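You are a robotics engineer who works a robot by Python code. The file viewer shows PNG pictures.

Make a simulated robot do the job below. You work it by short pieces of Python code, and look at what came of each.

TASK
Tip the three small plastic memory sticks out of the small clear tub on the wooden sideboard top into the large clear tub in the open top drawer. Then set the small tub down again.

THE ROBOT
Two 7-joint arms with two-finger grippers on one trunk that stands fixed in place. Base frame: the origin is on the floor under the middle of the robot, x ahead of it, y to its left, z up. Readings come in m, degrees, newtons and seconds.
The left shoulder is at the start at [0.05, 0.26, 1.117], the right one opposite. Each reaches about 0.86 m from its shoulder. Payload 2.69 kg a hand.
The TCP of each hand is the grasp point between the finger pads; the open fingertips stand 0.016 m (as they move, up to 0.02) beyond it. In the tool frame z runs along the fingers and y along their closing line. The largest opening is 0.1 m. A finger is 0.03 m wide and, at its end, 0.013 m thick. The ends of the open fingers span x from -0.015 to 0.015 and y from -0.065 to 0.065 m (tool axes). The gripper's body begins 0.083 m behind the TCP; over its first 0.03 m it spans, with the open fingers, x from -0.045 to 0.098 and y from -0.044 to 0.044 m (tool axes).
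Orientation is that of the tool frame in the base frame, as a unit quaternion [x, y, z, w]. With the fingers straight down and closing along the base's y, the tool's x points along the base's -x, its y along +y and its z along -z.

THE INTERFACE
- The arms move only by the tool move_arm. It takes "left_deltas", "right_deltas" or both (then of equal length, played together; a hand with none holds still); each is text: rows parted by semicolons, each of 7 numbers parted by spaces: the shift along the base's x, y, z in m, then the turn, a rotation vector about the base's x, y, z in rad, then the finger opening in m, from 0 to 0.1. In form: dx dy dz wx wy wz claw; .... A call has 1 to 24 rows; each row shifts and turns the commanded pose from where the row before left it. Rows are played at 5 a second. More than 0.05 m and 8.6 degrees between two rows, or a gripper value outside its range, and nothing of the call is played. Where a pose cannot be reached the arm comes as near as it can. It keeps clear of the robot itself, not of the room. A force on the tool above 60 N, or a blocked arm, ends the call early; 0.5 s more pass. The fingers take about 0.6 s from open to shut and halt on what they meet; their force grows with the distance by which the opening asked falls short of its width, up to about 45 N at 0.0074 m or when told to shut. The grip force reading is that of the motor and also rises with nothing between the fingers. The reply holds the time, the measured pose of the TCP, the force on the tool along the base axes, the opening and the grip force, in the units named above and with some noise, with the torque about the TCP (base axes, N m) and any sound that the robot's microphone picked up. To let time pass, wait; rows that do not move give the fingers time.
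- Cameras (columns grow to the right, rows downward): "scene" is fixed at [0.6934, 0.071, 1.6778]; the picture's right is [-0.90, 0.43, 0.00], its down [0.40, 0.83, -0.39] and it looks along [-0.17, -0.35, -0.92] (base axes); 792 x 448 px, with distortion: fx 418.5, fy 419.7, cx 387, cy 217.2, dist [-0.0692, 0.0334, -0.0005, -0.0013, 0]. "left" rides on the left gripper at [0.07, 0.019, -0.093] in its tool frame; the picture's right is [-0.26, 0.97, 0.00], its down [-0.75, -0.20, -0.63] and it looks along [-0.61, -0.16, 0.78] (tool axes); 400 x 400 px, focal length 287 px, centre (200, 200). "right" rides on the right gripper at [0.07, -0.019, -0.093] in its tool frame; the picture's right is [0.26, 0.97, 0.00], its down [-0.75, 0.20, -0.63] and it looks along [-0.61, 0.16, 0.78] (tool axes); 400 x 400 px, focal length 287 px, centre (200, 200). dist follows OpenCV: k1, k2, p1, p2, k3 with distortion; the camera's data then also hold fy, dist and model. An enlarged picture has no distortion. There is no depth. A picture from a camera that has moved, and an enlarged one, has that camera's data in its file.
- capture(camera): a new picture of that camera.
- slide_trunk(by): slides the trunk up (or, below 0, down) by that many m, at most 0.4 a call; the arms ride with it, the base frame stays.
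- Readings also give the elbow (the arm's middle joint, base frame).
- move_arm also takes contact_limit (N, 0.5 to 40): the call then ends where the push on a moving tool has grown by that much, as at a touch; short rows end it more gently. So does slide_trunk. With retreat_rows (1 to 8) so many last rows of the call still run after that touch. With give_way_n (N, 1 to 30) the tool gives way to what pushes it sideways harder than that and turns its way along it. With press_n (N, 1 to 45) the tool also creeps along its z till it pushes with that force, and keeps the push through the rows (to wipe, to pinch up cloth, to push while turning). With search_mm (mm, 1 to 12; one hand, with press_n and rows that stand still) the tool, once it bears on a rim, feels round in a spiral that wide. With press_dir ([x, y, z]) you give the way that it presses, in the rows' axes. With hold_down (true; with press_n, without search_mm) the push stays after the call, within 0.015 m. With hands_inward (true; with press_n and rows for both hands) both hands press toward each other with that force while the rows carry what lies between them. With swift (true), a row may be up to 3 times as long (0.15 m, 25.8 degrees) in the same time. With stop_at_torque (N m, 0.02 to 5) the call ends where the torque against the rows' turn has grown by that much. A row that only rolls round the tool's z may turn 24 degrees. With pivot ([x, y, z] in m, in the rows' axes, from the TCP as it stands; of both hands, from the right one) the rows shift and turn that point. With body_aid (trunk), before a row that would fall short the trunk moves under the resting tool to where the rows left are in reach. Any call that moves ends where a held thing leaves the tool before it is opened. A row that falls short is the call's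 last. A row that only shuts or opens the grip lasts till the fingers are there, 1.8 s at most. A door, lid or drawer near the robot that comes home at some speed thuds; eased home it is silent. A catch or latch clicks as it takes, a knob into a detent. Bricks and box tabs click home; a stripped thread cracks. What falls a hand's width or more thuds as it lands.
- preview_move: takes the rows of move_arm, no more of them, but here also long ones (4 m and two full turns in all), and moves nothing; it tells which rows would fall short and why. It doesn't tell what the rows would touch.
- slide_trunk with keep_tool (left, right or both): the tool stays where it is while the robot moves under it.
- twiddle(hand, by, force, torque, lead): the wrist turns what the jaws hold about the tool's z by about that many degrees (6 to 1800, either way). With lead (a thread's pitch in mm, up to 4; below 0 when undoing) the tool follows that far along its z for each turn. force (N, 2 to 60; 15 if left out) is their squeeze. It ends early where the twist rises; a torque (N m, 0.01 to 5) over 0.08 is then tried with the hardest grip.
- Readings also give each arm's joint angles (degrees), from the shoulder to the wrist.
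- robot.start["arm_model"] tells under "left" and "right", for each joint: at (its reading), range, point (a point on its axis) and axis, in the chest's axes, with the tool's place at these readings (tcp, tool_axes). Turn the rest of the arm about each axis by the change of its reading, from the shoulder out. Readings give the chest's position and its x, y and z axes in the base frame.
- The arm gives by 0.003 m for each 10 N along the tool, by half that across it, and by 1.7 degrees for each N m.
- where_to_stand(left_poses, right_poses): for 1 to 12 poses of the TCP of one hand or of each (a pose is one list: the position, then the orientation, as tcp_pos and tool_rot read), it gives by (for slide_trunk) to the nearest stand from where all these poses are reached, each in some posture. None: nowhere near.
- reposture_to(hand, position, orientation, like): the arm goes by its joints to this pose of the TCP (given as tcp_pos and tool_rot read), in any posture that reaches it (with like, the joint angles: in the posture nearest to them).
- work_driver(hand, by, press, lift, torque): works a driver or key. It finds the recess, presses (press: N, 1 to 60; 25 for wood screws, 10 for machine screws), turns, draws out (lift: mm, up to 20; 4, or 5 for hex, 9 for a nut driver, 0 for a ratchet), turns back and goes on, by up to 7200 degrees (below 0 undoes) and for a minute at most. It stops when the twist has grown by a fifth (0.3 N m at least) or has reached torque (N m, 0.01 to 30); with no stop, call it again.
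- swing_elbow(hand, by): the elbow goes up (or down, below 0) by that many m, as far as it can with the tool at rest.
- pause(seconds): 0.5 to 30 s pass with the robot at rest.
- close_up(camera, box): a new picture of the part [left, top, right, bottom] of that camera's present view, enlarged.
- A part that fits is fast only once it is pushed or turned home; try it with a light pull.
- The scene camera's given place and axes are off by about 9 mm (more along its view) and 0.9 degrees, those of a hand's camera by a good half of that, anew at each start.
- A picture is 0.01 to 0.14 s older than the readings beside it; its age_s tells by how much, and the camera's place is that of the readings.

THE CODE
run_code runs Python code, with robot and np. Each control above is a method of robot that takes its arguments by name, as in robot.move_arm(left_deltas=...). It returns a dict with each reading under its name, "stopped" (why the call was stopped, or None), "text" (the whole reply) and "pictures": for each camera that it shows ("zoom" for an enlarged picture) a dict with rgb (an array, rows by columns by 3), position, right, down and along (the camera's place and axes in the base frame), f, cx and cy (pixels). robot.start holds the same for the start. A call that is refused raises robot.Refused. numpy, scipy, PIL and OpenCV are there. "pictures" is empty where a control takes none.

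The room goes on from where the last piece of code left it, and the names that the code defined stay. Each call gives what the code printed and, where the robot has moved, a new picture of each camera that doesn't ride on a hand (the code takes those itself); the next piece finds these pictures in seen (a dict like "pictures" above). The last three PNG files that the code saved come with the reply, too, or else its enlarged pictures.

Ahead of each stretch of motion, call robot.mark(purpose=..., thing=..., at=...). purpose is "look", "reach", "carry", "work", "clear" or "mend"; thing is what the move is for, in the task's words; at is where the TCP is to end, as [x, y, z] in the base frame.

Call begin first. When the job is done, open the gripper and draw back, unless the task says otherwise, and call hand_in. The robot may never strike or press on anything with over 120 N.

Request:
begin()

```text
The code runs in /workdir/runs/start0.
time_s: 0.0
left_tcp_pos: [0.4739, -0.0539, 1.0666]
left_tool_rot: [0.0, 1.0, 0.0, -0.001]
left_force: [-0.1, 0.4, -0.2]
left_wrist_torque: [0.03, 0.02, -0.02]
left_width: 0.1001
left_grasp_force: 0.0
left_joint angles: [110.0, 0.6, -89.8, 72.3, -71.0, 96.3, -107.1]
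left_elbow: [0.3588, 0.2425, 1.2289]
right_tcp_pos: [0.4359, -0.4352, 1.0479]
right_tool_rot: [0.0, 1.0, 0.0, 0.0]
right_force: [0.6, 0.7, 0.6]
right_wrist_torque: [0.0, 0.01, 0.02]
right_width: 0.0999
right_grasp_force: 0.0
right_joint angles: [-21.1, 122.2, 22.9, 100.8, 119.2, -83.2, 21.4]
right_elbow: [0.1339, -0.5351, 1.2815]
trunk travel left (down, up): [-0.175, 0.148]
chest position: [-0.0001, 0.0009, 1.1162]
chest axes: [[1.0, 0.0002, 0.0], [-0.0002, 1.0, 0.0], [0.0, 0.0, 1.0]]
at 0 s; pictures: scene
```

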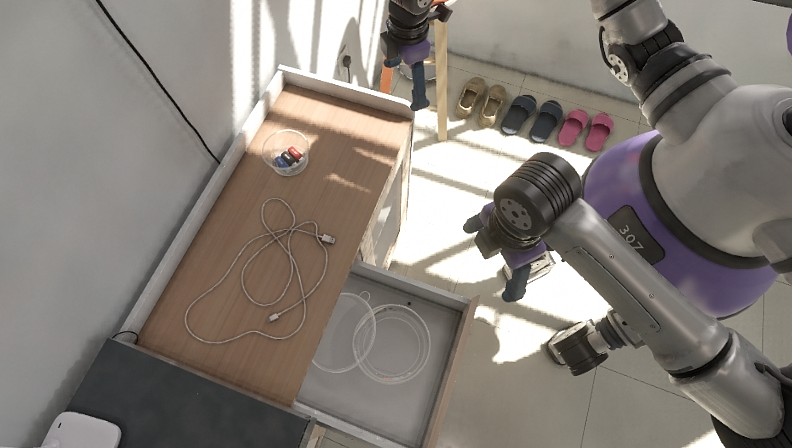

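```python
print(robot.start.keys())
s=robot.start['pictures']['scene']
print({k:v for k,v in s.items() if k!='rgb'})
print(robot.start['arm_model'])
a=robot.close_up(camera='scene',box=[240,110,340,200])
b=robot.close_up(camera='scene',box=[290,250,490,448])
from PIL import Image
Image.fromarray(a['pictures']['zoom']['rgb']).save('a.png')
Image.fromarray(b['pictures']['zoom']['rgb']).save('b.png')
print({k:v for k,v in a['pictures']['zoom'].items() if k!='rgb'})
l=robot.capture(camera='left'); r=robot.capture(camera='right')
Image.fromarray(np.hstack([l['pictures']['left']['rgb'],r['pictures']['right']['rgb']])).save('c.png')
```

```text
dict_keys(['stopped', 'text', 'time_s', 'left_tcp_pos', 'left_tool_rot', 'left_force', 'left_wrist_torque', 'left_width', 'left_grasp_force', 'left_joint angles', 'left_elbow', 'right_tcp_pos', 'right_tool_rot', 'right_force', 'right_wrist_torque', 'right_width', 'right_grasp_force', 'right_joint angles', 'right_elbow', 'trunk travel left (down, up)', 'chest position', 'chest axes', 'pictures', 'arm_model'])
{'position': array([0.6934, 0.071 , 1.6778]), 'right': array([-0.9032,  0.4292,  0.    ]), 'down': array([ 0.3953,  0.8317, -0.39  ]), 'along': array([-0.1674, -0.3522, -0.9208]), 'f': 418.5, 'cx': 387.0, 'cy': 217.2, 'fy': 419.7, 'dist': array([-0.0692,  0.0334, -0.0005, -0.0013,  0.    ]), 'model': 'radial', 'age_s': 0.022}
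{'left': {'at': [109.99, 0.56, -89.83, 72.34, -70.98, 96.29, -107.13], 'range': [[-66.0, 170.0], [-23.0, 147.0], [-147.0, 147.0], [2.0, 144.0], [-164.0, 164.0], [-115.0, 115.0], [-172.0, 172.0]], 'point': [[0.05, 0.1914, 0.0], [0.05, 0.26, 0.0], [0.143, 0.261, 0.0338], [0.3603, 0.2432, 0.1129], [0.4081, 0.1522, 0.1306], [0.4718, -0.0545, 0.1545], [0.4718, -0.0545, 0.0995]], 'axis': [[0.0, -1.0, 0.0], [-0.3419, 0.0, 0.9397], [-0.9397, -0.0098, -0.3419], [0.3419, -0.003, -0.9397], [-0.2929, 0.9499, -0.1096], [0.9556, 0.2946, 0.0], [0.0, 0.0, 1.0]], 'slides': [False, False, False, False, False, False, False], 'tcp': [0.4718, -0.0545, -0.0505], 'tool_axes': [[-1.0, 0.0, 0.0], [0.0, 1.0, 0.0], [0.0, 0.0, -1.0]]}, 'right': {'at': [-21.14, 122.25, 22.91, 100.77, 119.17, -83.23, 21.36], 'range': [[-66.0, 170.0], [-23.0, 147.0], [-147.0, 147.0], [2.0, 144.0], [-164.0, 164.0], [-115.0, 115.0], [-172.0, 172.0]], 'point': [[0.05, -0.1914, 0.0], [0.05, -0.26, 0.0], [0.0691, -0.3437, 0.0493], [0.1331, -0.5349, 0.1637], [0.2352, -0.5137, 0.1613], [0.4364, -0.4349, 0.1357], [0.4364, -0.4349, 0.0807]], 'axis': [[0.0, -1.0, 0.0], [-0.9327, 0.0, 0.3607], [0.1925, -0.8457, 0.4977], [-0.0821, 0.4915, 0.867], [0.9247, 0.3621, -0.1178], [0.3647, -0.9311, 0.0002], [0.0001, -0.0001, -1.0]], 'slides': [False, False, False, False, False, False, False], 'tcp': [0.4364, -0.4349, -0.0693], 'tool_axes': [[-1.0, -0.0005, -0.0001], [-0.0005, 1.0, -0.0001], [0.0001, -0.0001, -1.0]]}}
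{'position': array([0.6934, 0.071 , 1.6778]), 'right': array([-0.9032,  0.4292,  0.    ]), 'down': array([ 0.3953,  0.8317, -0.39  ]), 'along': array([-0.1674, -0.3522, -0.9208]), 'f': 2059.1, 'cx': 876.9, 'cy': 531.4, 'age_s': 0.022}
at 0 s; pictures: a.png, b.png, c.png
```

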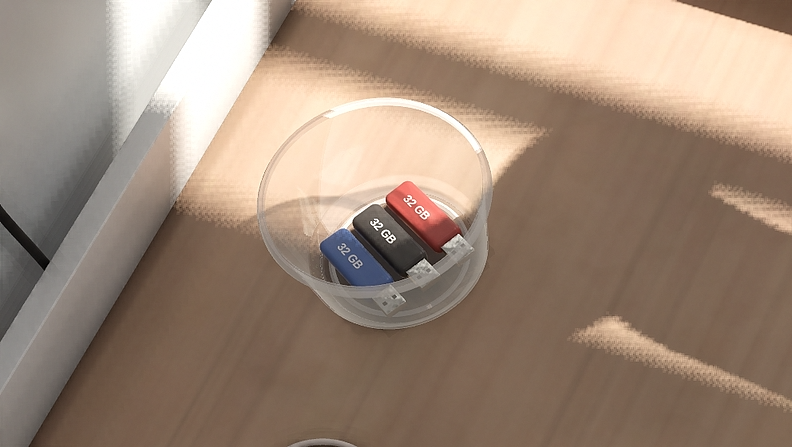

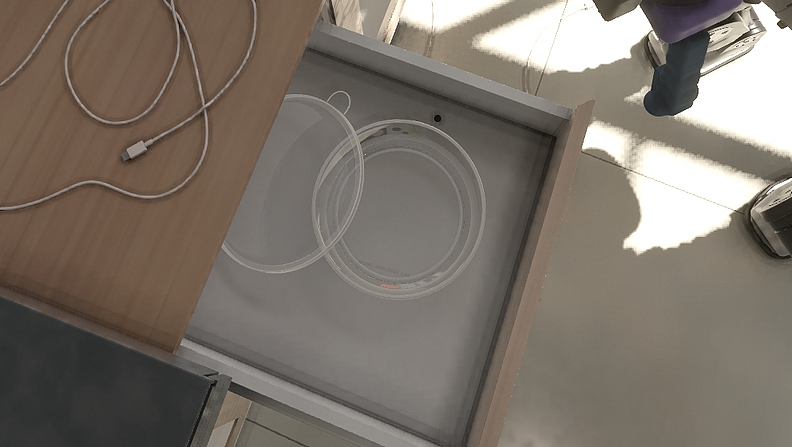

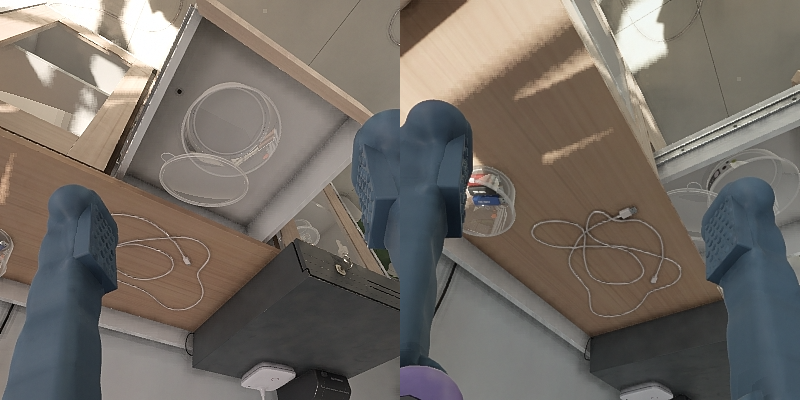

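```python
P={}
P['s_small']=a['pictures']['zoom'];P['s_big']=b['pictures']['zoom']
P['l0']=l['pictures']['left'];P['r0']=r['pictures']['right'];P['s0']=s
P['l_big']=robot.close_up(camera='left',box=[140,60,300,220])['pictures']['zoom']
P['r_small']=robot.close_up(camera='right',box=[40,150,140,250])['pictures']['zoom']
P['s_big2']=robot.close_up(camera='scene',box=[305,280,445,395])['pictures']['zoom']
for k in ['l_big','r_small','s_big2']:
    Image.fromarray(P[k]['rgb']).save(k+'.png'); print(k,P[k]['rgb'].shape,{q:v for q,v in P[k].items() if q!='rgb'})
```

```text
l_big (400, 400, 3) {'position': array([ 0.4015, -0.0356,  1.1602]), 'right': array([2.585e-01, 9.660e-01, 3.000e-04]), 'down': array([ 0.7499, -0.2009,  0.6303]), 'along': array([ 0.6089, -0.1627, -0.7763]), 'f': 718.5, 'cx': 150.0, 'cy': 350.0, 'age_s': 0.02}
r_small (400, 400, 3) {'position': array([ 0.3667, -0.4537,  1.141 ]), 'right': array([-0.2579,  0.9662,  0.0011]), 'down': array([0.7505, 0.1996, 0.63  ]), 'along': array([ 0.6085,  0.1633, -0.7766]), 'f': 1149.6, 'cx': 640.0, 'cy': 200.0, 'age_s': 0.05}
s_big2 (447, 792, 3) {'position': array([0.6934, 0.071 , 1.6778]), 'right': array([-0.9032,  0.4292,  0.    ]), 'down': array([ 0.3953,  0.8317, -0.39  ]), 'along': array([-0.1674, -0.3522, -0.9208]), 'f': 1597.8, 'cx': 441.9, 'cy': -239.7, 'age_s': 0.022}
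at 0 s; pictures: l_big.png, r_small.png, s_big2.png
```

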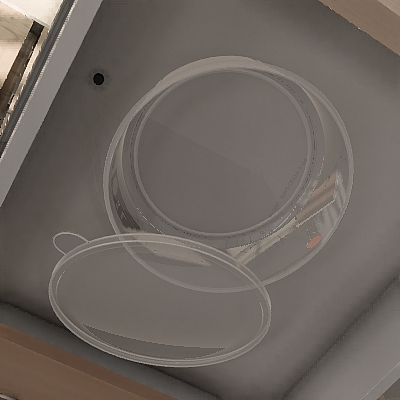

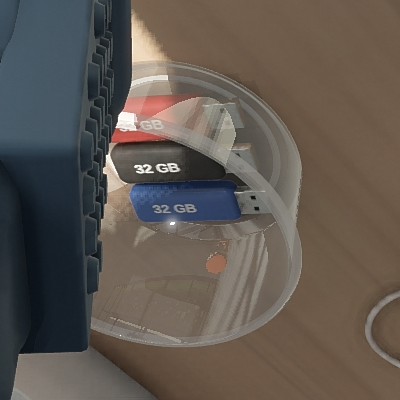

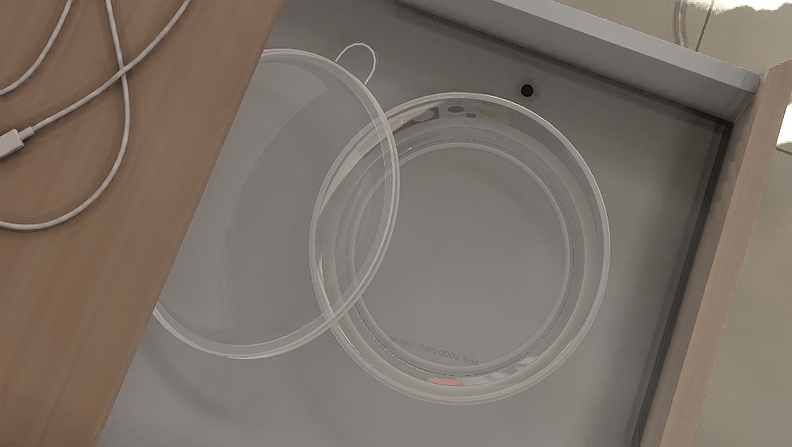

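```python
import cv2
from scipy.spatial.transform import Rotation as Rot
from scipy.optimize import least_squares
def ray(p,u,v):
    if 'dist' in p and p.get('dist') is not None:
        K=np.array([[p['f'],0,p['cx']],[0,p.get('fy',p['f']),p['cy']],[0,0,1.]])
        x,y=cv2.undistortPoints(np.array([[[u,v]]],float),K,np.array(p['dist']))[0,0]
    else:
        x=(u-p['cx'])/p['f'];y=(v-p['cy'])/p.get('fy',p['f'])
    d=np.array(p['along'])+x*np.array(p['right'])+y*np.array(p['down'])
    return np.array(p['position']),d/np.linalg.norm(d)
def proj(p,X):
    X=np.atleast_2d(X)-p['position']
    x=X@p['right']/(X@p['along']);y=X@p['down']/(X@p['along'])
    if p.get('dist') is not None:
        k1,k2,p1,p2,k3=p['dist'];r2=x*x+y*y;g=1+k1*r2+k2*r2*r2+k3*r2**3
        x,y=x*g+2*p1*x*y+p2*(r2+2*x*x),y*g+p1*(r2+2*y*y)+2*p2*x*y
    return np.c_[p['cx']+p['f']*x,p['cy']+p.get('fy',p['f'])*y]
def tri(*obs):
    A=np.zeros((3,3));b=np.zeros(3);R=[]
    for k,u,v in obs:
        o,d=ray(P[k],u,v);M=np.eye(3)-np.outer(d,d);A+=M;b+=M@o;R.append((o,M))
    X=np.linalg.solve(A,b)
    return X.round(4),[round(float(np.linalg.norm(M@(X-o))),4) for o,M in R]
def onz(k,u,v,z):
    o,d=ray(P[k],u,v);return (o+d*(z-o[2])/d[2]).round(4)
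print('dot',tri(('s_big2',527,90),('l_big',98,79)))
print('tab',tri(('s_big2',362,43),('l_big',54,239)))
print('blue',tri(('s_small',349,257),('r_small',174,209)))
print('black',tri(('s_small',382,231),('r_small',157,168)))
print('plug',tri(('s0',328,239),('r0',228,212)))
print('plug2',tri(('s0',274,317),('r0',255,278),('l0',186,260)))
def fitcirc(obs,x0):
    def res(x):
        out=[]
        for k,pts in obs.items():
            for u,v in pts:
                o,d=ray(P[k],u,v);X=o+d*(x[2]-o[2])/d[2]
                out.append(np.hypot(X[0]-x[0],X[1]-x[1])-x[3])
        return out
    r=least_squares(res,x0);return r.x.round(4),np.round(r.fun,4)
print('big rim',fitcirc({'s_big2':[(460,93),(610,245),(460,404),(310,250),(565,137),(567,360),(355,358),(355,137)],'l_big':[(225,57),(354,170),(228,293),(103,178),(320,95),(318,258),(140,98)]},[0.6,0,0.7,0.07]))
print('small rim',fitcirc({'s_small':[(380,98),(493,190),(370,297),(258,205),(460,124),(292,133),(290,268),(460,262)],'r_small':[(301,255),(180,347),(262,321),(100,334),(270,185),(200,137)]},[0.7,-0.35,0.85,0.04]))
```

```text
dot (array([ 0.5557, -0.1028,  0.6495]), [0.0117, 0.0117])
tab (array([ 0.6407, -0.1616,  0.7043]), [0.0097, 0.0097])
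blue (array([ 0.7103, -0.5518,  0.7591]), [0.0149, 0.0149])
black (array([ 0.6895, -0.5589,  0.7594]), [0.0147, 0.0147])
plug (array([ 0.6818, -0.3056,  0.7439]), [0.012, 0.012])
plug2 (array([ 0.8582, -0.1866,  0.7552]), [0.0138, 0.0089, 0.0113])
big rim (array([ 0.6394, -0.03  ,  0.6897,  0.089 ]), array([-0.0078,  0.006 ,  0.0081, -0.0043, -0.0007,  0.0104,  0.0023,
       -0.0093, -0.0014, -0.0123,  0.0066,  0.0109, -0.0131, -0.0008,
        0.0053]))
small rim (array([ 0.6855, -0.5346,  0.8174,  0.0539]), array([-0.0051,  0.0118,  0.0116, -0.0038,  0.0031, -0.0081,  0.0027,
        0.0155, -0.0209,  0.0036, -0.0154,  0.0169, -0.0116, -0.0004]))
at 0 s; pictures: none, as the robot has not moved
```

```python
P['s_cab']=robot.close_up(camera='scene',box=[170,185,360,355])['pictures']['zoom']
P['r_cab']=robot.close_up(camera='right',box=[120,170,300,350])['pictures']['zoom']
P['l_cab']=robot.close_up(camera='left',box=[100,190,240,330])['pictures']['zoom']
Image.fromarray(P['s_cab']['rgb']).save('a.png')
Image.fromarray(P['r_cab']['rgb']).resize((800,800),Image.LANCZOS).save('b.png')
Image.fromarray(P['l_cab']['rgb']).resize((800,800),Image.LANCZOS).save('c.png')
```

```text
at 0 s; pictures: a.png, b.png, c.png
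```

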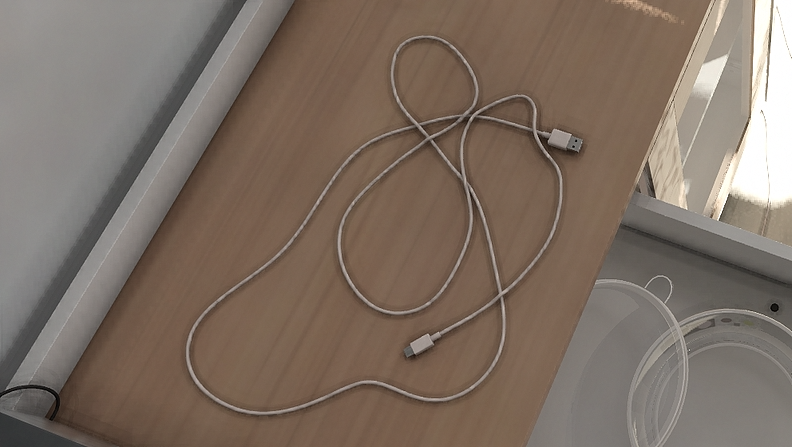

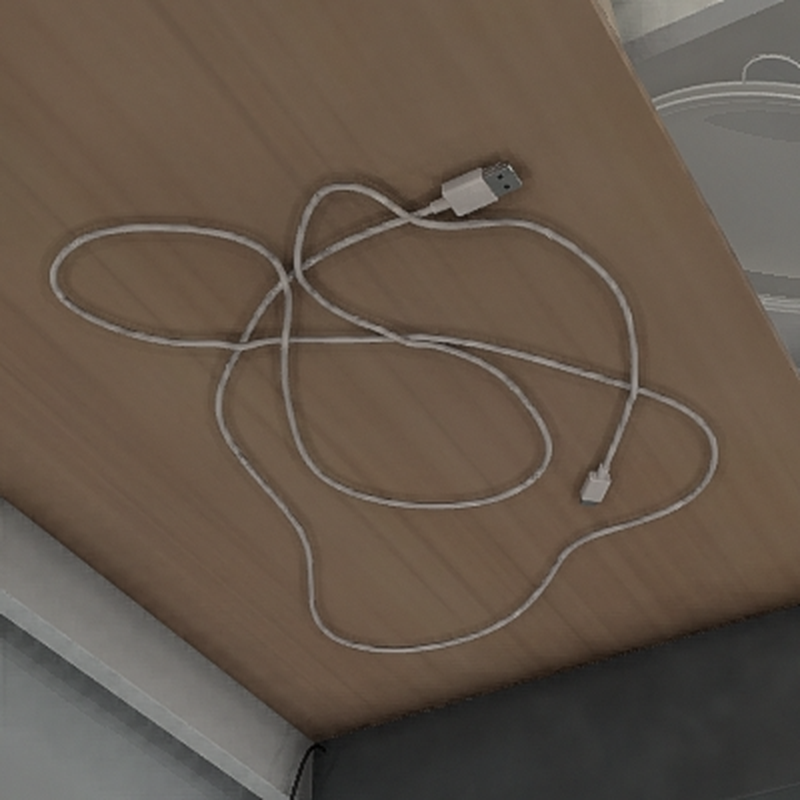

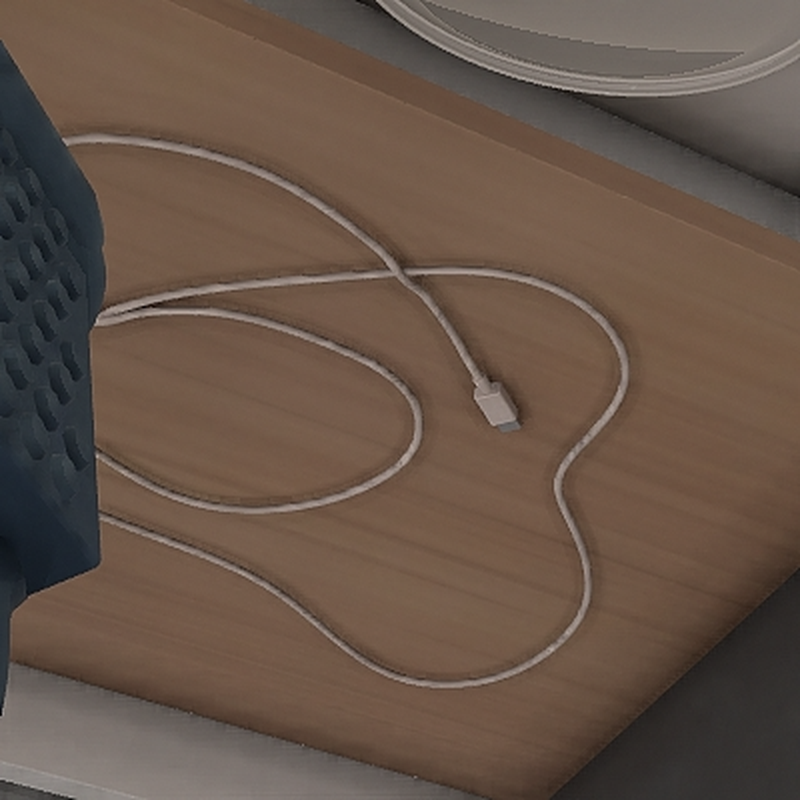

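```python
P['s_rh']=robot.close_up(camera='scene',box=[350,0,480,125])['pictures']['zoom']
P['s_lh']=robot.close_up(camera='scene',box=[440,190,570,315])['pictures']['zoom']
from PIL import ImageDraw
def qR(q): return Rot.from_quat(q).as_matrix()
st=robot.start
for k,h in [('s_rh','right'),('s_lh','left')]:
    im=Image.fromarray(P[k]['rgb']);d=ImageDraw.Draw(im)
    R=qR(st[h+'_tool_rot']);t=np.array(st[h+'_tcp_pos'])
    for sy in(-1,1):
        for x in(-.015,.015):
            for y in (.05,.063):
                u,v=proj(P[k],t+R@np.array([x,sy*y,0.016]))[0]; d.ellipse([u-2,v-2,u+2,v+2],fill='red')
    im.save(k+'.png')
```

```text
at 0 s; pictures: s_rh.png, s_lh.png
```

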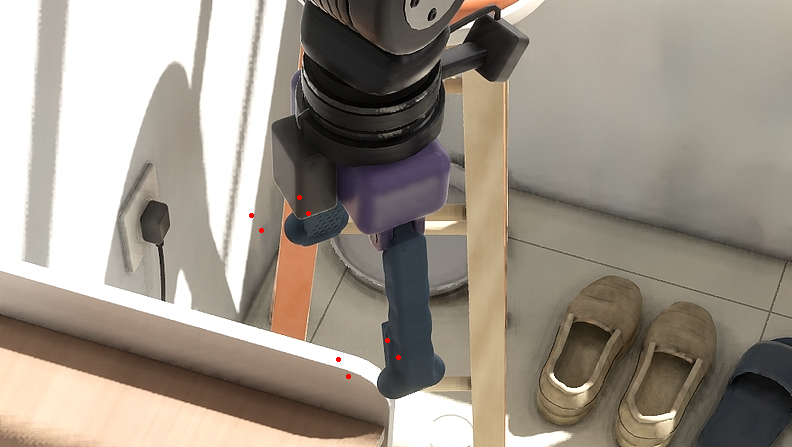

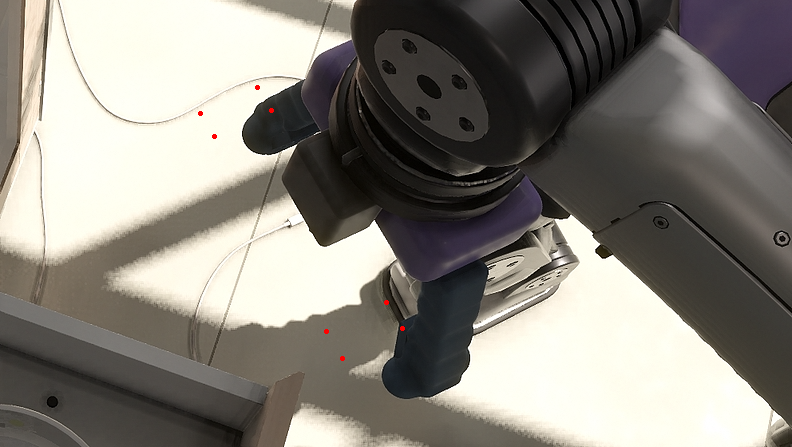

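```python
def camof(k): return k[0]
# correction: for the scene in base frame; for hand cameras in camera frame
def corr(p,c):
    q=dict(p);B=np.c_[p['right'],p['down'],p['along']]
    B2=B@Rot.from_rotvec(c[3:]).as_matrix()
    q['right'],q['down'],q['along']=B2.T
    q['position']=np.array(p['position'])+B@c[:3]
    return q
pts={
'A':[('s_cab',501,293),('r_cab',318,194),('l_cab',200.5,136)],
'C':[('s_cab',421,344),('r_cab',298,243.5),('l_cab',247.5,202)],
'UA':[('s_cab',560,139),('r_cab',233.5,96)],
'x4':[('s_cab',535,132),('r_cab',206,109)],
'x5':[('s_cab',420,127),('r_cab',120,173)],
'x6':[('s_cab',430,139),('r_cab',142.5,170.5)],
'x7':[('s_cab',467,184),('r_cab',202.5,170)],
'UM':[('s_cab',575,144),('r_cab',251.5,90)],
'dot':[('s_big2',527,90),('l_big',98,79)],
'tab':[('s_big2',362,43),('l_big',54,239)],
'blue':[('s_small',349,257),('r_small',174,209)],
'black':[('s_small',382,231),('r_small',157,168)],
}
known=[]
for k,h,obs in [('s_rh','right',{1:(410,378),-1:(315,228)}),('s_lh','left',{1:(424,372),-1:(275,133)})]:
    R=qR(st[h+'_tool_rot']);t=np.array(st[h+'_tcp_pos'])
    for sy,uv in obs.items(): known.append((k,t+R@np.array([0,sy*0.057,0.012]),uv))
def bundle(pts,known,flat=('A','x4','x5','x6','x7')):
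    names=list(pts);X0=np.array([tri(*pts[n])[0] for n in names])
    def res(x):
        C={'s':x[0:6],'l':x[6:12],'r':x[12:18]};X=x[18:].reshape(-1,3);o=[]
        for c,sp,sr in(('s',.006,np.radians(.6)),('l',.003,np.radians(.33)),('r',.003,np.radians(.33))):
            o+=list(C[c][:3]/sp)+list(C[c][3:]/sr)
        for n,Xn in zip(names,X):
            for k,u,v in pts[n]:
                p=corr(P[k],C[camof(k)]);sig=(0.5 if n!='tab' else 1.2)*p['f']/(418 if k[0]=='s' else 287)
                o+=list((proj(p,Xn)[0]-[u,v])/sig)
        for k,Xn,uv in known:
            p=corr(P[k],C[camof(k)]);o+=list((proj(p,Xn)[0]-uv)/(2*p['f']/418))
        z=np.array([X[names.index(n),2] for n in flat]);o+=list((z-z.mean())/0.002)
        return np.array(o)
    r=least_squares(res,np.r_[np.zeros(18),X0.ravel()],x_scale=0.01)
    return {'s':r.x[0:6],'l':r.x[6:12],'r':r.x[12:18]},dict(zip(names,r.x[18:].reshape(-1,3).round(4))),r
C,X,r_=bundle(pts,known)
for c in C: print(c,C[c][:3].round(4),np.degrees(C[c][3:]).round(2))
for n in X: print(n,X[n])
print(r_.fun.round(1))
P0=dict(P)
def apply():
    for k in P0: P[k]=corr(P0[k],C[k[0]])
apply()
big={'s_big2':[(460,93),(610,245),(460,404),(310,250),(565,137),(567,360),(355,358),(355,137)],'l_big':[(225,57),(354,170),(228,293),(103,178),(320,95),(318,258),(140,98)]}
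print('big rim',fitcirc(big,[0.6,0,0.7,0.07]))
sm={'s_small':[(380,98),(493,190),(370,297),(258,205),(460,124),(292,133),(290,268),(460,262)],'r_small':[(301,255),(180,347),(262,321),(100,334),(270,185),(200,137)]}
print('small rim',fitcirc(sm,[0.7,-0.35,0.85,0.04]))
```

```text
s [-0.0047 -0.0046  0.003 ] [ 0.69 -1.14 -0.23]
l [-0.0026 -0.0018  0.0003] [ 0.24 -0.32  0.  ]
r [0.0007 0.0024 0.0033] [-0.27 -0.03  0.32]
A [ 0.7895 -0.2074  0.7569]
C [ 0.8664 -0.1963  0.7569]
UA [ 0.6926 -0.3195  0.756 ]
x4 [ 0.7116 -0.3366  0.7556]
x5 [ 0.8064 -0.3884  0.7549]
x6 [ 0.8004 -0.3707  0.7546]
x7 [ 0.7852 -0.3175  0.7543]
UM [ 0.6817 -0.3083  0.7575]
dot [ 0.5644 -0.1259  0.6046]
tab [ 0.6546 -0.1869  0.6665]
blue [ 0.7239 -0.5633  0.7619]
black [ 0.703  -0.5704  0.7619]
[-0.8 -0.8  0.5  1.2 -1.9 -0.4 -0.9 -0.6  0.1  0.7 -1.   0.   0.2  0.8
  1.1 -0.8 -0.1  1.   1.3  1.1 -1.4  0.4 -0.1 -0.   0.6  0.4 -0.7  0.6
 -0.1 -0.2  0.2  0.1 -0.2  0.1 -0.6 -0.2  0.4 -0.3 -1.5 -1.3  1.5 -0.7
  0.4  0.1 -0.2  0.3 -1.1 -1.   1.2 -0.4  0.5  0.3 -0.4  0.2  0.1  0.1
 -0.1  0.  -0.  -0.   0.  -0.  -0.  -0.   0.  -0.   0.2  0.2 -0.2  0.1
 -0.2  0.3  0.6  0.9 -1.7 -1.4  0.5  0.5  0.8  0.2 -0.2 -0.3 -0.5]
big rim (array([ 0.6491, -0.0479,  0.6664,  0.0926]), array([-0.0011, -0.0022, -0.0015, -0.0002, -0.0015, -0.0013, -0.0012,
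       -0.0003,  0.0038,  0.0005,  0.0001,  0.0001, -0.0004,  0.0036,
        0.0017]))
small rim (array([0.2785, 0.0337, 1.3845, 0.4551]), array([ 0.0009, -0.0199, -0.0003,  0.0195, -0.0134,  0.0152,  0.0132,
       -0.0149,  0.0167,  0.0033,  0.0181, -0.0178,  0.0003, -0.0208]))
at 0 s; pictures: none, as the robot has not moved
```

```python
print('small rim',fitcirc(sm,[0.72,-0.56,0.82,0.05]))
for z in(0.80,0.81,0.82,0.83):
    for k in sm:
        Q=np.array([onz(k,u,v,z)[:2] for u,v in sm[k]])
        r=least_squares(lambda x:np.hypot(Q[:,0]-x[0],Q[:,1]-x[1])-x[2],[*Q.mean(0),.05]);print(z,k,r.x.round(4),np.abs(r.fun).max().round(4))
print('base',[onz('s_small',u,v,0.753) for u,v in[(400,329),(487,250),(330,305),(455,305),(362,326)]])
print('sideboard', {n:onz('s0',u,v,0.752) for n,(u,v) in dict(frontR=(411,122),backR=(285,85),frontL=(292,405),backL=(139,338),mid=(354,262)).items()})
for z in(0.70,0.72,0.74):print('drawer',z, {n:onz('s0',u,v,z) for n,(u,v) in dict(fR=(478,296),fR2=(470,300),sideR=(356,263),fL=(436,447),sideL=(297,405)).items()})
Image.fromarray(P['l0']['rgb']).resize((1000,1000),Image.LANCZOS).save('a.png')
Image.fromarray(P['r0']['rgb']).resize((1000,1000),Image.LANCZOS).save('b.png')
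Image.fromarray(P['s0']['rgb']).resize((1584,896),Image.LANCZOS).save('c.png')
```

```text
small rim (array([ 0.6987, -0.5598,  0.8089,  0.0584]), array([-0.0006,  0.0002,  0.0004, -0.0001, -0.0016,  0.0006, -0.0018,
        0.0018, -0.0002,  0.0005, -0.0023,  0.0022,  0.0008,  0.0001]))
0.8 s_small [ 0.6986 -0.5657  0.0589] 0.0017
0.8 r_small [ 0.707  -0.5653  0.0615] 0.0014
0.81 s_small [ 0.6985 -0.5585  0.0582] 0.0018
0.81 r_small [ 0.6971 -0.562   0.0597] 0.0013
0.82 s_small [ 0.6985 -0.5513  0.0575] 0.0017
0.82 r_small [ 0.6872 -0.5587  0.0579] 0.0013
0.83 s_small [ 0.6984 -0.5441  0.0569] 0.0017
0.83 r_small [ 0.6773 -0.5554  0.0562] 0.0013
base [array([ 0.7143, -0.5172,  0.753 ]), array([ 0.6572, -0.5424,  0.753 ]), array([ 0.7424, -0.5462,  0.753 ]), array([ 0.6837, -0.5184,  0.753 ]), array([ 0.7314, -0.5273,  0.753 ])]
sideboard {'frontR': array([ 0.3647, -0.5355,  0.752 ]), 'backR': array([ 0.6307, -0.8051,  0.752 ]), 'frontL': array([ 0.8915, -0.012 ,  0.752 ]), 'backL': array([ 1.157, -0.279,  0.752]), 'mid': array([ 0.6559, -0.2402,  0.752 ])}
drawer 0.7 {'fR': array([ 0.4213, -0.0559,  0.7   ]), 'fR2': array([ 0.443 , -0.0556,  0.7   ]), 'sideR': array([ 0.6503, -0.2529,  0.7   ]), 'fL': array([0.6567, 0.1863, 0.7   ]), 'sideL': array([ 0.8926, -0.0118,  0.7   ])}
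drawer 0.72 {'fR': array([ 0.4269, -0.0534,  0.72  ]), 'fR2': array([ 0.4482, -0.0532,  0.72  ]), 'sideR': array([ 0.6512, -0.2464,  0.72  ]), 'fL': array([0.6575, 0.1838, 0.72  ]), 'sideL': array([ 0.8886, -0.0102,  0.72  ])}
drawer 0.74 {'fR': array([ 0.4325, -0.051 ,  0.74  ]), 'fR2': array([ 0.4534, -0.0507,  0.74  ]), 'sideR': array([ 0.6521, -0.2399,  0.74  ]), 'fL': array([0.6583, 0.1813, 0.74  ]), 'sideL': array([ 0.8845, -0.0087,  0.74  ])}
at 0 s; pictures: a.png, b.png, c.png
```

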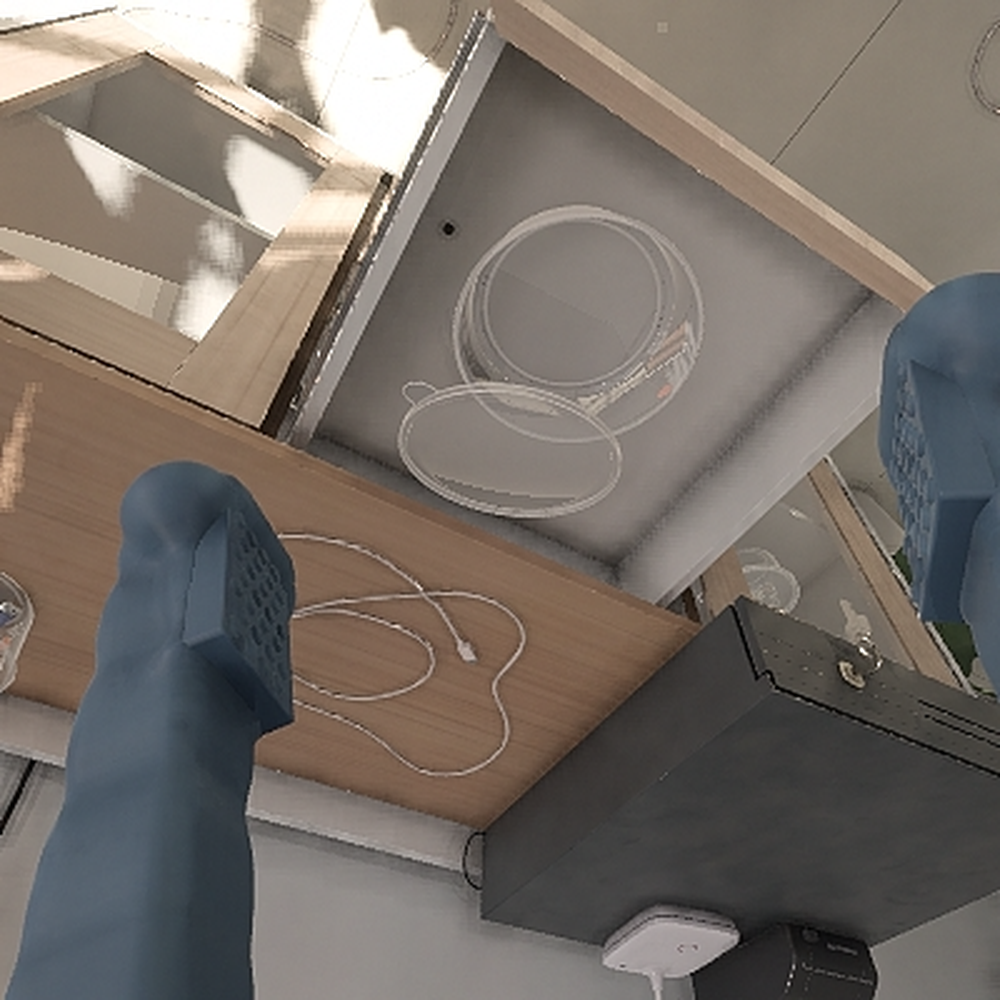

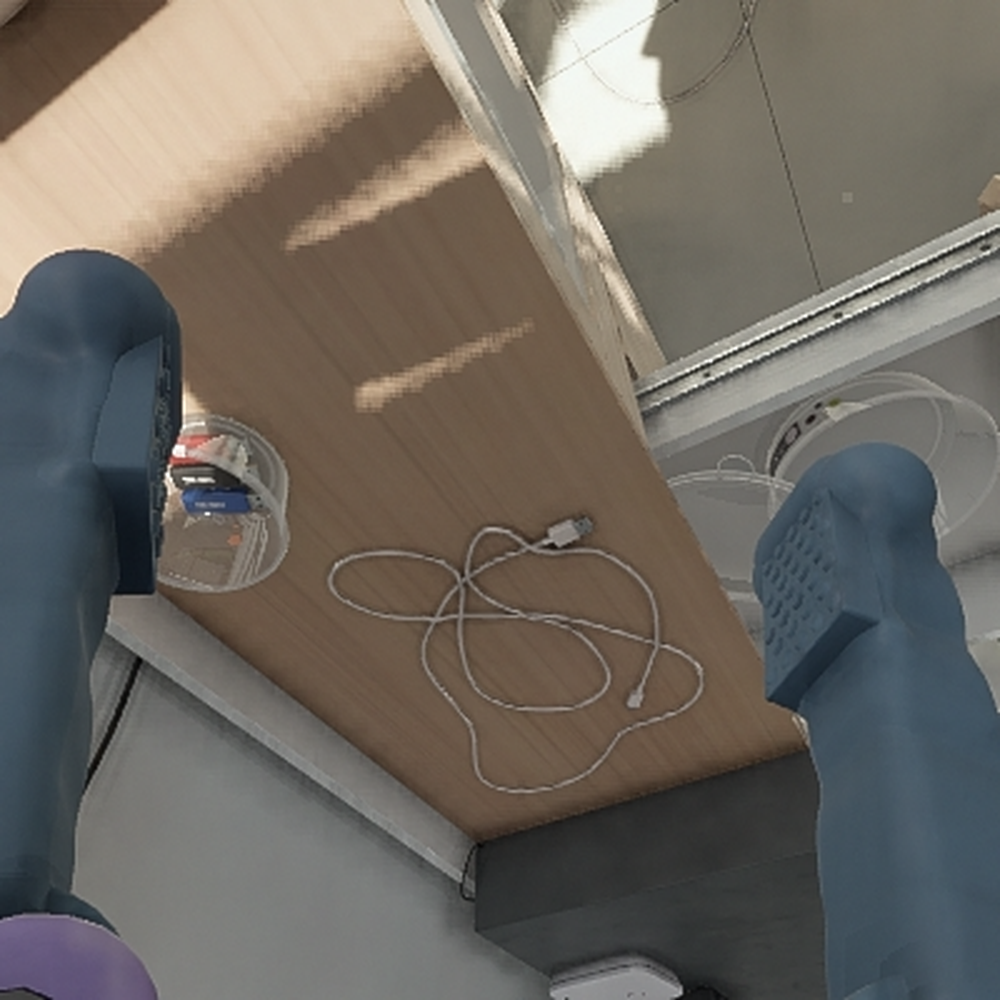

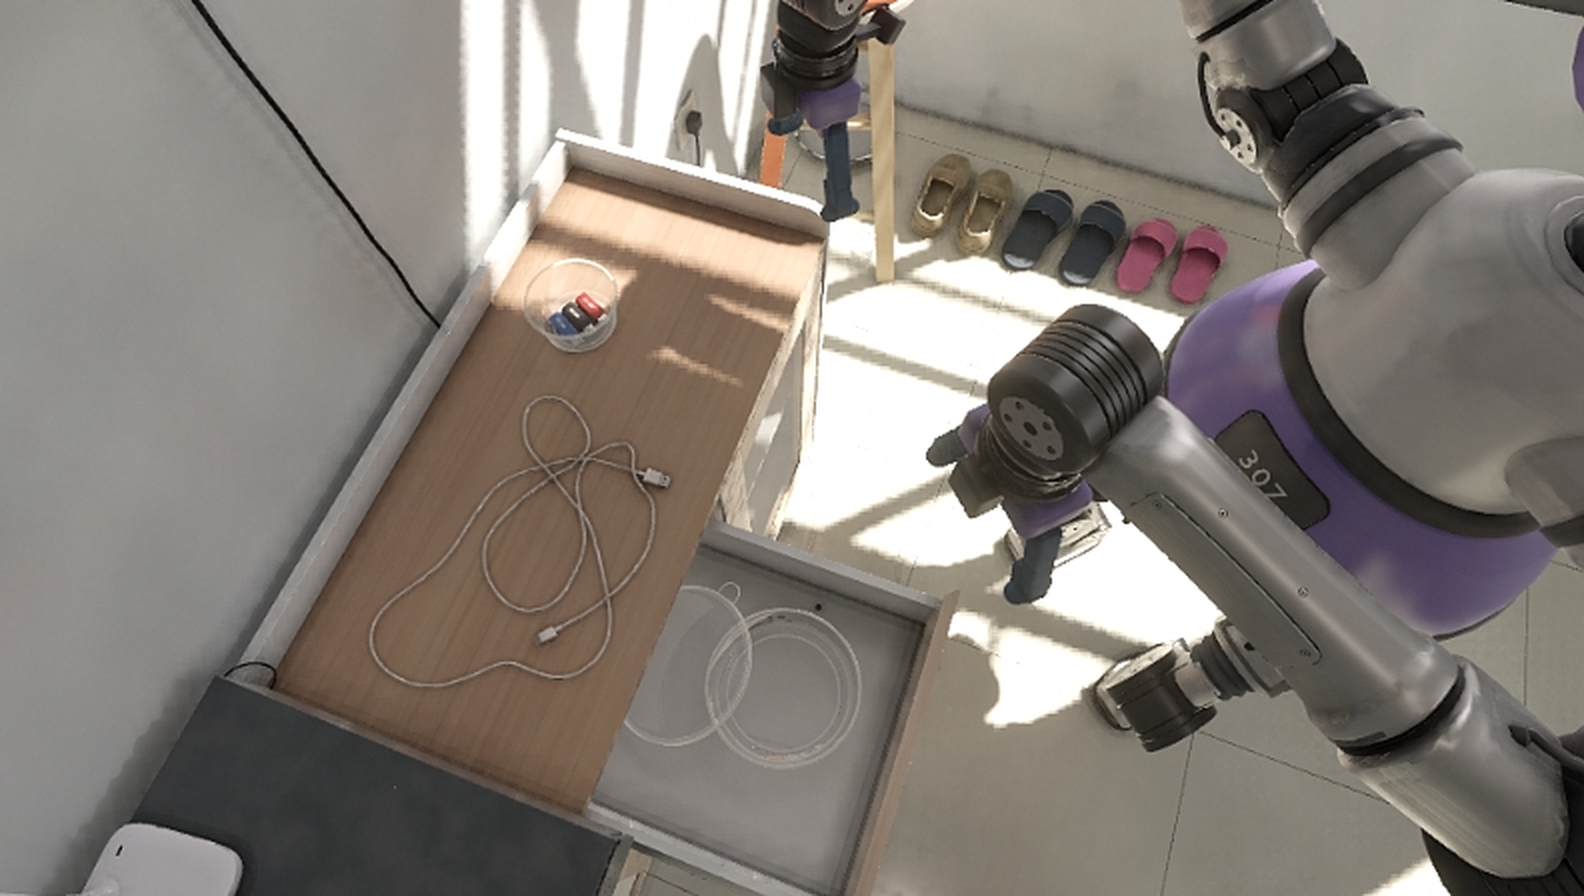

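```python
def fit3(obs,x0):
    def res(x):
        n=np.array([x[4],x[5],1.]);n/=np.linalg.norm(n);out=[]
        for k,pp in obs.items():
            for u,v in pp:
                o,d=ray(P[k],u,v);Y=o+d*((x[:3]-o)@n)/(d@n);out.append(np.linalg.norm(Y-x[:3])-x[3])
        return out
    r=least_squares(res,x0);return r.x.round(4),np.round(r.fun,4)
lid={'s_big2':[(280,49),(345,70),(385,120),(399,175),(385,245),(340,310),(290,345),(235,358),(185,343),(155,315)],'l_big':[(49,290),(70,252),(140,234),(210,250),(258,283),(271,318),(245,355),(180,367),(110,353),(65,322)]}
print('lid',fit3(lid,[0.73,-0.13,0.65,0.095,0.2,-0.2]))
print('drawer side/front corner',tri(('s0',470,300),('l0',497*.4,22*.4)))
print('front top R',tri(('s0',479,295.5),('l0',515*.4,-8*.4)))
print('blackbox corner',tri(('s0',311,420),('l0',765*.4,675*.4)), tri(('s0',110,338),('l0',483*.4,917*.4)))
# drawer lines: heights at which the scene and left views of an edge coincide
e=np.array([0.709,0.705]);nn=np.array([-0.705,0.709])
for z in (0.68,0.70,0.72,0.74):
    print(z,'side',[round(float(onz(k,u,v,z)[:2]@e),4) for k,u,v in[('s_big2',560,11),('s_big2',740,70),('l0',470*.4,65*.4),('l0',340*.4,355*.4),('r0',800*.4,352*.4)]],
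      'front',[round(float(onz(k,u,v,z)[:2]@nn),4) for k,u,v in[('s_big',580,150),('s_big',520,370),('l0',650*.4,80*.4),('l0',880*.4,243*.4)]])
print('big base',fitcirc({'s_big2':[(462,143),(574,255),(462,369),(351,255)],'l_big':[(225,68),(317,150),(225,238),(137,155)]},[0.65,-0.05,0.61,0.07]))
im=Image.fromarray(P['s_small']['rgb']).resize((1584,894),Image.LANCZOS);d=ImageDraw.Draw(im)
t=np.linspace(0,2*np.pi,60)
for r0,z in((0.0584,0.809),(0.045,0.753)):
    for u,v in proj(P['s_small'],np.c_[0.6987+r0*np.cos(t),-0.5598+r0*np.sin(t),z+0*t])*2: d.ellipse([u-2,v-2,u+2,v+2],fill='lime')
im.crop((450,130,1100,720)).resize((1300,1180),Image.LANCZOS).save('a.png')
```

```text
lid (array([ 0.7525, -0.1288,  0.65  ,  0.0958,  0.2877, -0.2604]), array([ 0.0007, -0.0008, -0.0012,  0.0002, -0.0007, -0.002 , -0.0012,
        0.0003, -0.0003, -0.0014,  0.0007, -0.0002,  0.0008,  0.0004,
        0.0018,  0.0018,  0.0021, -0.0014,  0.0004,  0.0001]))
drawer side/front corner (array([ 0.4404, -0.0545,  0.6919]), [0.0022, 0.0022])
front top R (array([ 0.4283, -0.0451,  0.7412]), [0.0061, 0.0061])
blackbox corner (array([0.8499, 0.0335, 0.8392]), [0.0002, 0.0002]) (array([ 1.1599, -0.2643,  0.8542]), [0.0008, 0.0008])
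0.68 side [0.2724, 0.2694, 0.2722, 0.2772, 0.2607] front [-0.3311, -0.3285, -0.3281, -0.3275]
0.7 side [0.2778, 0.2748, 0.2716, 0.2764, 0.2469] front [-0.3334, -0.3308, -0.3274, -0.3267]
0.72 side [0.2832, 0.2802, 0.2709, 0.2755, 0.2332] front [-0.3356, -0.3331, -0.3265, -0.3259]
0.74 side [0.2885, 0.2856, 0.2703, 0.2747, 0.2194] front [-0.338, -0.3355, -0.3257, -0.3251]
big base (array([ 0.6483, -0.0459,  0.6167,  0.0709]), array([-0.0002, -0.001 , -0.0029,  0.0015,  0.0014,  0.0023, -0.0002,
       -0.0009]))
at 0 s; pictures: a.png
```

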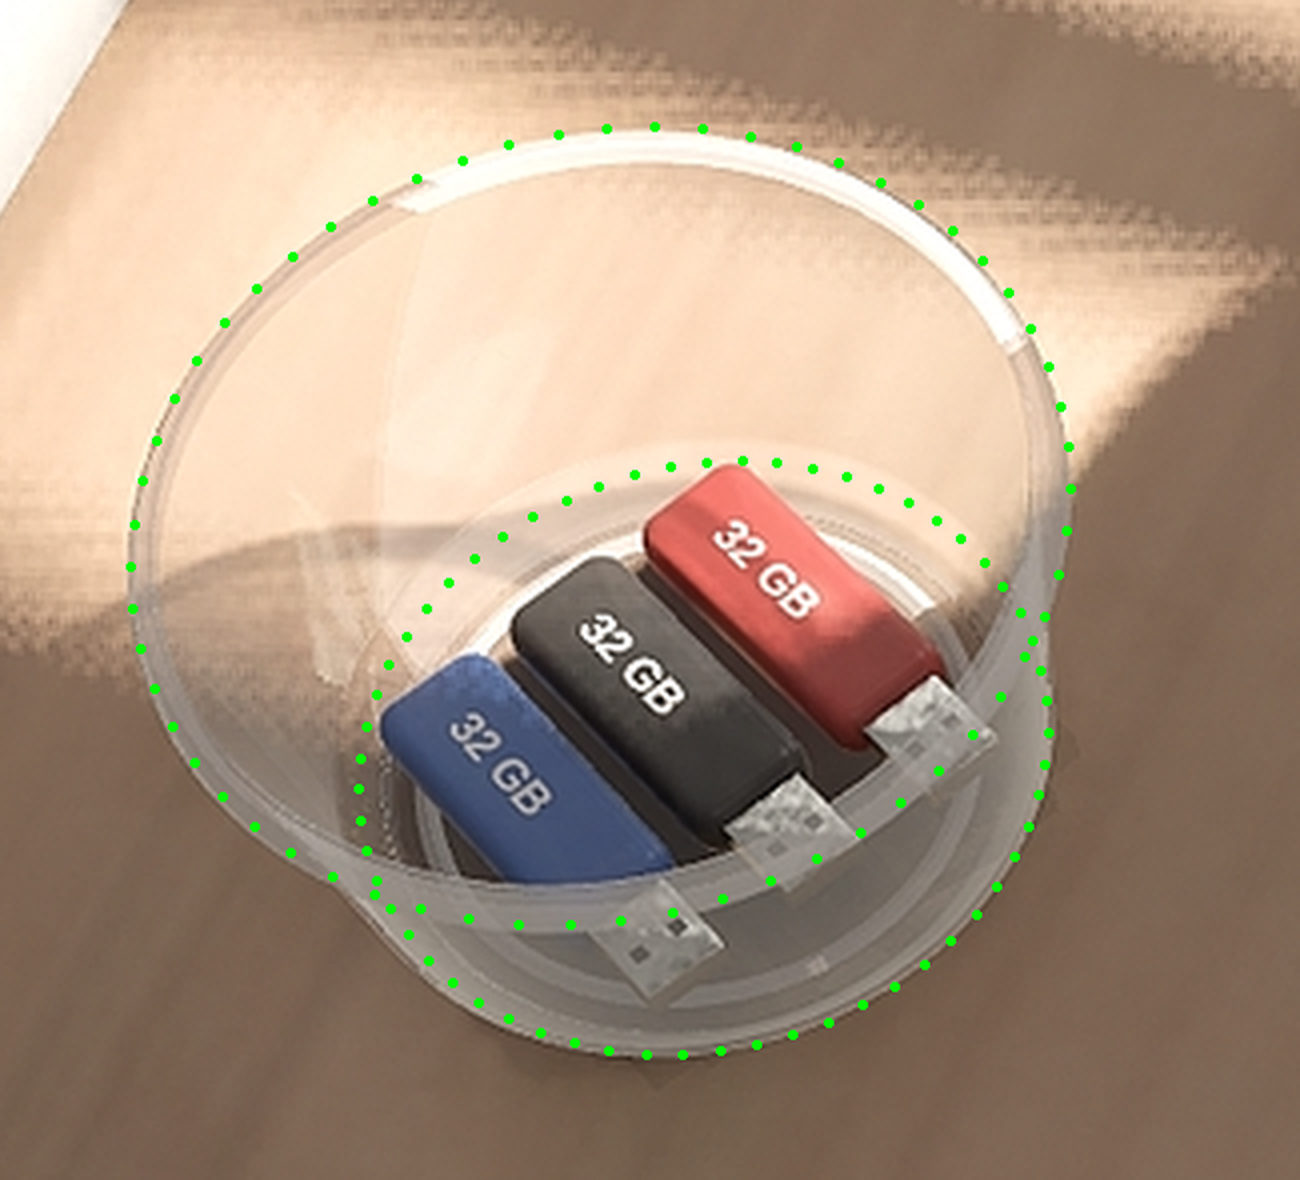

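```python
AM=robot.start['arm_model'];CH=np.array(st['chest position'])
def mk(h):
    m=AM[h];return dict(at=np.radians(m['at']),rng=np.radians(m['range']),pt=np.array(m['point']),ax=np.array(m['axis'])/np.linalg.norm(m['axis'],axis=1)[:,None],tcp=np.array(m['tcp']),R=np.array(m['tool_axes']).T)
MR,ML=mk('right'),mk('left')
def rod(a,t):
    K=np.array([[0,-a[2],a[1]],[a[2],0,-a[0]],[-a[1],a[0],0]]);return np.eye(3)+np.sin(t)*K+(1-np.cos(t))*K@K
def fk(q,M=MR,ch=CH):
    R=np.eye(3);t=np.zeros(3);ps=[];axs=[]
    for i in range(7):
        ps.append(R@M['pt'][i]+t+ch);axs.append(R@M['ax'][i])
        Ri=rod(M['ax'][i],q[i]-M['at'][i]);t=R@(M['pt'][i]-Ri@M['pt'][i])+t;R=R@Ri
    return R@M['tcp']+t+ch,R@M['R'],np.array(ps),np.array(axs)
def logR(R): return cv2.Rodrigues(R)[0].ravel()
def ik(p,R,q,n=25,ch=CH):
    q=q.copy();lo,hi=MR['rng'].T;mid=(lo+hi)/2;hw=(hi-lo)/2
    for it in range(n):
        t,Rt,ps,axs=fk(q,ch=ch);e_=np.r_[p-t,0.25*logR(R@Rt.T)]
        if np.linalg.norm(e_)<3e-4 and it>2:break
        J=np.vstack([np.cross(axs,t-ps).T,0.25*axs.T]);Jp=J.T@np.linalg.inv(J@J.T+1e-4*np.eye(6))
        g=-0.15*((q-mid)/hw)**7
        dq=Jp@e_+(np.eye(7)-Jp@J)@g;dq*=min(1,0.3/np.abs(dq).max())
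        q=np.clip(q+dq,lo+0.02,hi-0.02)
    return q,np.linalg.norm(e_)
TC=np.array([0.6987,-0.5598,0.809]);ZT=0.752
def u2(a):a=np.radians(a);return np.array([np.cos(a),np.sin(a),0])
Z=np.array([0,0,1.])
def grasp(phi,al,s,slope=10,depth=0.014,TC=TC):
    r=u2(phi);tg=u2(phi+90);sl=np.radians(slope)
    up=np.cos(sl)*Z+np.sin(sl)*r;nr=np.cos(sl)*r-np.sin(sl)*Z
    h=np.cos(np.radians(al))*up+np.sin(np.radians(al))*tg
    z=-h;y=s*nr;x=np.cross(y,z)
    p=TC+0.0545*r-depth*up-tg*depth*np.tan(np.radians(al))*0.7
    return p,np.c_[x,y,z]
def pourpose(pg,Rg,pd,psi,th,lip,TC=TC):
    Rw=rod(u2(psi+90),np.radians(th))@rod(Z,np.radians(psi-pd));l0=TC+0.057*u2(pd)
    return lip+Rw@(pg-l0),Rw@Rg,Rw
E=np.array([0.709,0.705,0]);N=np.array([-0.705,0.709,0])
# obstacles as boxes in (e,n,z)
BOX=[((-0.14,1.3),(-1.05,-0.6345),(0,0.752)),((-0.14,1.3),(-1.3,-1.035),(0,2.5)),((-0.14,0.63),(-1.05,-1.01),(0,0.825)),((-0.14,-0.118),(-1.05,-0.635),(0,0.825)),
 ((0.625,1.1),(-1.02,-0.575),(0.75,0.855)),((0.258,0.28),(-0.635,-0.34),(0.58,0.695)),((0.60,0.63),(-0.635,-0.34),(0.58,0.695)),((0.25,0.64),(-0.35,-0.325),(0.55,0.74)),((0.34,0.52),(-0.635,-0.40),(0.6,0.675))]
BL=np.array([[b[0] for b in B] for B in BOX]);BH=np.array([[b[1] for b in B] for B in BOX])
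def dbox(Xs):
    Y=np.c_[Xs@E,Xs@N,Xs[:,2]][:,None,:];return np.linalg.norm(np.maximum(0,np.maximum(BL-Y,Y-BH)),axis=2)
HS=np.array([[0,0,-0.105,0.055],[0,0,-0.155,0.055],[0,0,-0.205,0.065],[0.075,-0.019,-0.10,0.03],[-0.03,0,-0.10,0.03],[0,0,-0.06,0.035]])
def spheres(q,M=MR,ch=CH):
    t,R,ps,_=fk(q,M,ch);S=[np.r_[t+R@h[:3],h[3]] for h in HS]
    for f in (0.25,0.5,0.75,1):S.append(np.r_[ps[5]+(ps[3]-ps[5])*f,0.058])
    return np.array(S)
SL=np.vstack([spheres(ML['at'],ML),[[0.474,-0.11,1.07,0.025],[0.474,0.0,1.07,0.025]]])
def clear(q,ch=CH):
    S=spheres(q,ch=ch);a=(dbox(S[:,:3]).min(1)-S[:,3]).min()
    b=(np.linalg.norm(S[:,None,:3]-SL[None,:,:3]-(ch-CH),axis=2)-S[:,None,3]-SL[None,:,3]).min()
    return a,b
def track(q,p0,R0,p1,R1,n=5,ch=CH):
    w=logR(R1@R0.T);qs=[];er=0
    for f in np.linspace(0,1,n+1)[1:]:
        q,e_=ik(p0+(p1-p0)*f,Rot.from_rotvec(w*f).as_matrix()@R0,q,ch=ch);qs.append(q);er=max(er,e_)
    return qs,er
def marg(q): return np.degrees(np.minimum(q-MR['rng'][:,0],MR['rng'][:,1]-q)).min()
q0=MR['at'];p0,R0,_,_=fk(q0)
G=[]
for phi in range(0,360,15):
  for al in(-45,-30,-15,0,15,30,45):
    for s_ in(1,-1):
        pg,Rg=grasp(phi,al,s_)
        if np.linalg.norm(pg-0.205*Rg[:,2]-[0.05,-0.26,1.117])>0.635:continue
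        if np.linalg.norm(logR(Rg@R0.T))>np.radians(125):continue
        qs,er=track(q0,p0,R0,pg,Rg)
        if er<0.002 and clear(qs[-1])[0]>0.0: G.append((phi,al,s_,qs[-1]))
print(len(G))
for g in G:print(g[:3],np.degrees(g[3]).round(),round(clear(g[3])[0],3))
```

```text
0
at 0 s; pictures: none, as the robot has not moved
```

```python
print(p0,R0.round(2),fk(q0)[2].round(3))
pg,Rg=grasp(90,45,1);print(pg,Rg.round(2),np.linalg.det(Rg))
qs,er=track(q0,p0,R0,pg,Rg);print(er,np.degrees(qs).round(),clear(qs[-1]))
print(TC@E,TC@N, np.array([0.3647,-0.5355,0])@E,np.array([0.3647,-0.5355,0])@N,np.array([0.6307,-0.8051,0])@N,np.array([0.649,-0.047,0])@E,np.array([0.649,-0.047,0])@N)
```

```text
[ 0.4363 -0.434   1.0469] [[-1. -0.  0.]
 [-0.  1. -0.]
 [-0. -0. -1.]] [[ 0.05  -0.19   1.116]
 [ 0.05  -0.259  1.116]
 [ 0.069 -0.343  1.166]
 [ 0.133 -0.534  1.28 ]
 [ 0.235 -0.513  1.278]
 [ 0.436 -0.434  1.252]
 [ 0.436 -0.434  1.197]]
[ 0.7085     -0.50773107  0.79521269] [[-0.71  0.    0.71]
 [-0.12  0.98 -0.12]
 [-0.7  -0.17 -0.7 ]] 0.9999999999999999
0.16335349221734186 [[-30. 122.  24.  98. 111. -69.  21.]
 [-41. 124.  25.  94. 104. -53.  22.]
 [-53. 128.  25.  87.  98. -37.  25.]
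 [-65. 136.  22.  75.  95. -18.  32.]
 [-65. 141.  21.  64.  49.  -6.  80.]] (np.float64(0.15538653858269283), np.float64(0.285965357788983))
0.10071929999999998 -0.8894816999999999 -0.11895519999999998 -0.636783 -1.0154594000000001 0.42700599999999994 -0.49086799999999997
at 0 s; pictures: none, as the robot has not moved
```

```python
def ik(p,R,q,n=40,ch=CH):
    q=q.copy();lo,hi=MR['rng'].T;mid=(lo+hi)/2;hw=(hi-lo)/2;lo=lo+0.03;hi=hi-0.03
    for it in range(n):
        t,Rt,ps,axs=fk(q,ch=ch);e_=np.r_[p-t,0.25*logR(R@Rt.T)]
        if np.linalg.norm(e_)<3e-4 and it>3:break
        J0=np.vstack([np.cross(axs,t-ps).T,0.25*axs.T]);w=np.ones(7)
        g=-0.3*((q-mid)/hw)**5*(it<10)
        for k in range(3):
            J=J0*w;Jp=J.T@np.linalg.inv(J@J.T+5e-5*np.eye(6))
            dq=w*(Jp@e_+(np.eye(7)-Jp@J)@(g*w))
            bad=((q<=lo+1e-6)&(dq<0))|((q>=hi-1e-6)&(dq>0))
            if not bad.any():break
            w[bad]=0
        dq*=min(1,0.3/(np.abs(dq).max()+1e-9));q=np.clip(q+dq,lo,hi)
    return q,np.linalg.norm(e_)
import time;t0=time.time()
G=[]
for phi in range(0,360,15):
  for al in(-45,-30,-15,0,15,30,45):
    for s_ in(1,-1):
        pg,Rg=grasp(phi,al,s_)
        if np.linalg.norm(pg-0.205*Rg[:,2]-[0.05,-0.26,1.117])>0.635:continue
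        if np.linalg.norm(logR(Rg@R0.T))>np.radians(150):continue
        qs,er=track(q0,p0,R0,pg,Rg)
        if er<0.002 and clear(qs[-1])[0]>0.0: G.append((phi,al,s_,qs[-1]))
print(len(G),time.time()-t0)
for g in G:print(g[:3],np.degrees(g[3]).round(),round(clear(g[3])[0],3))
```

```text
0 2.997901439666748
at 0 s; pictures: none, as the robot has not moved
```

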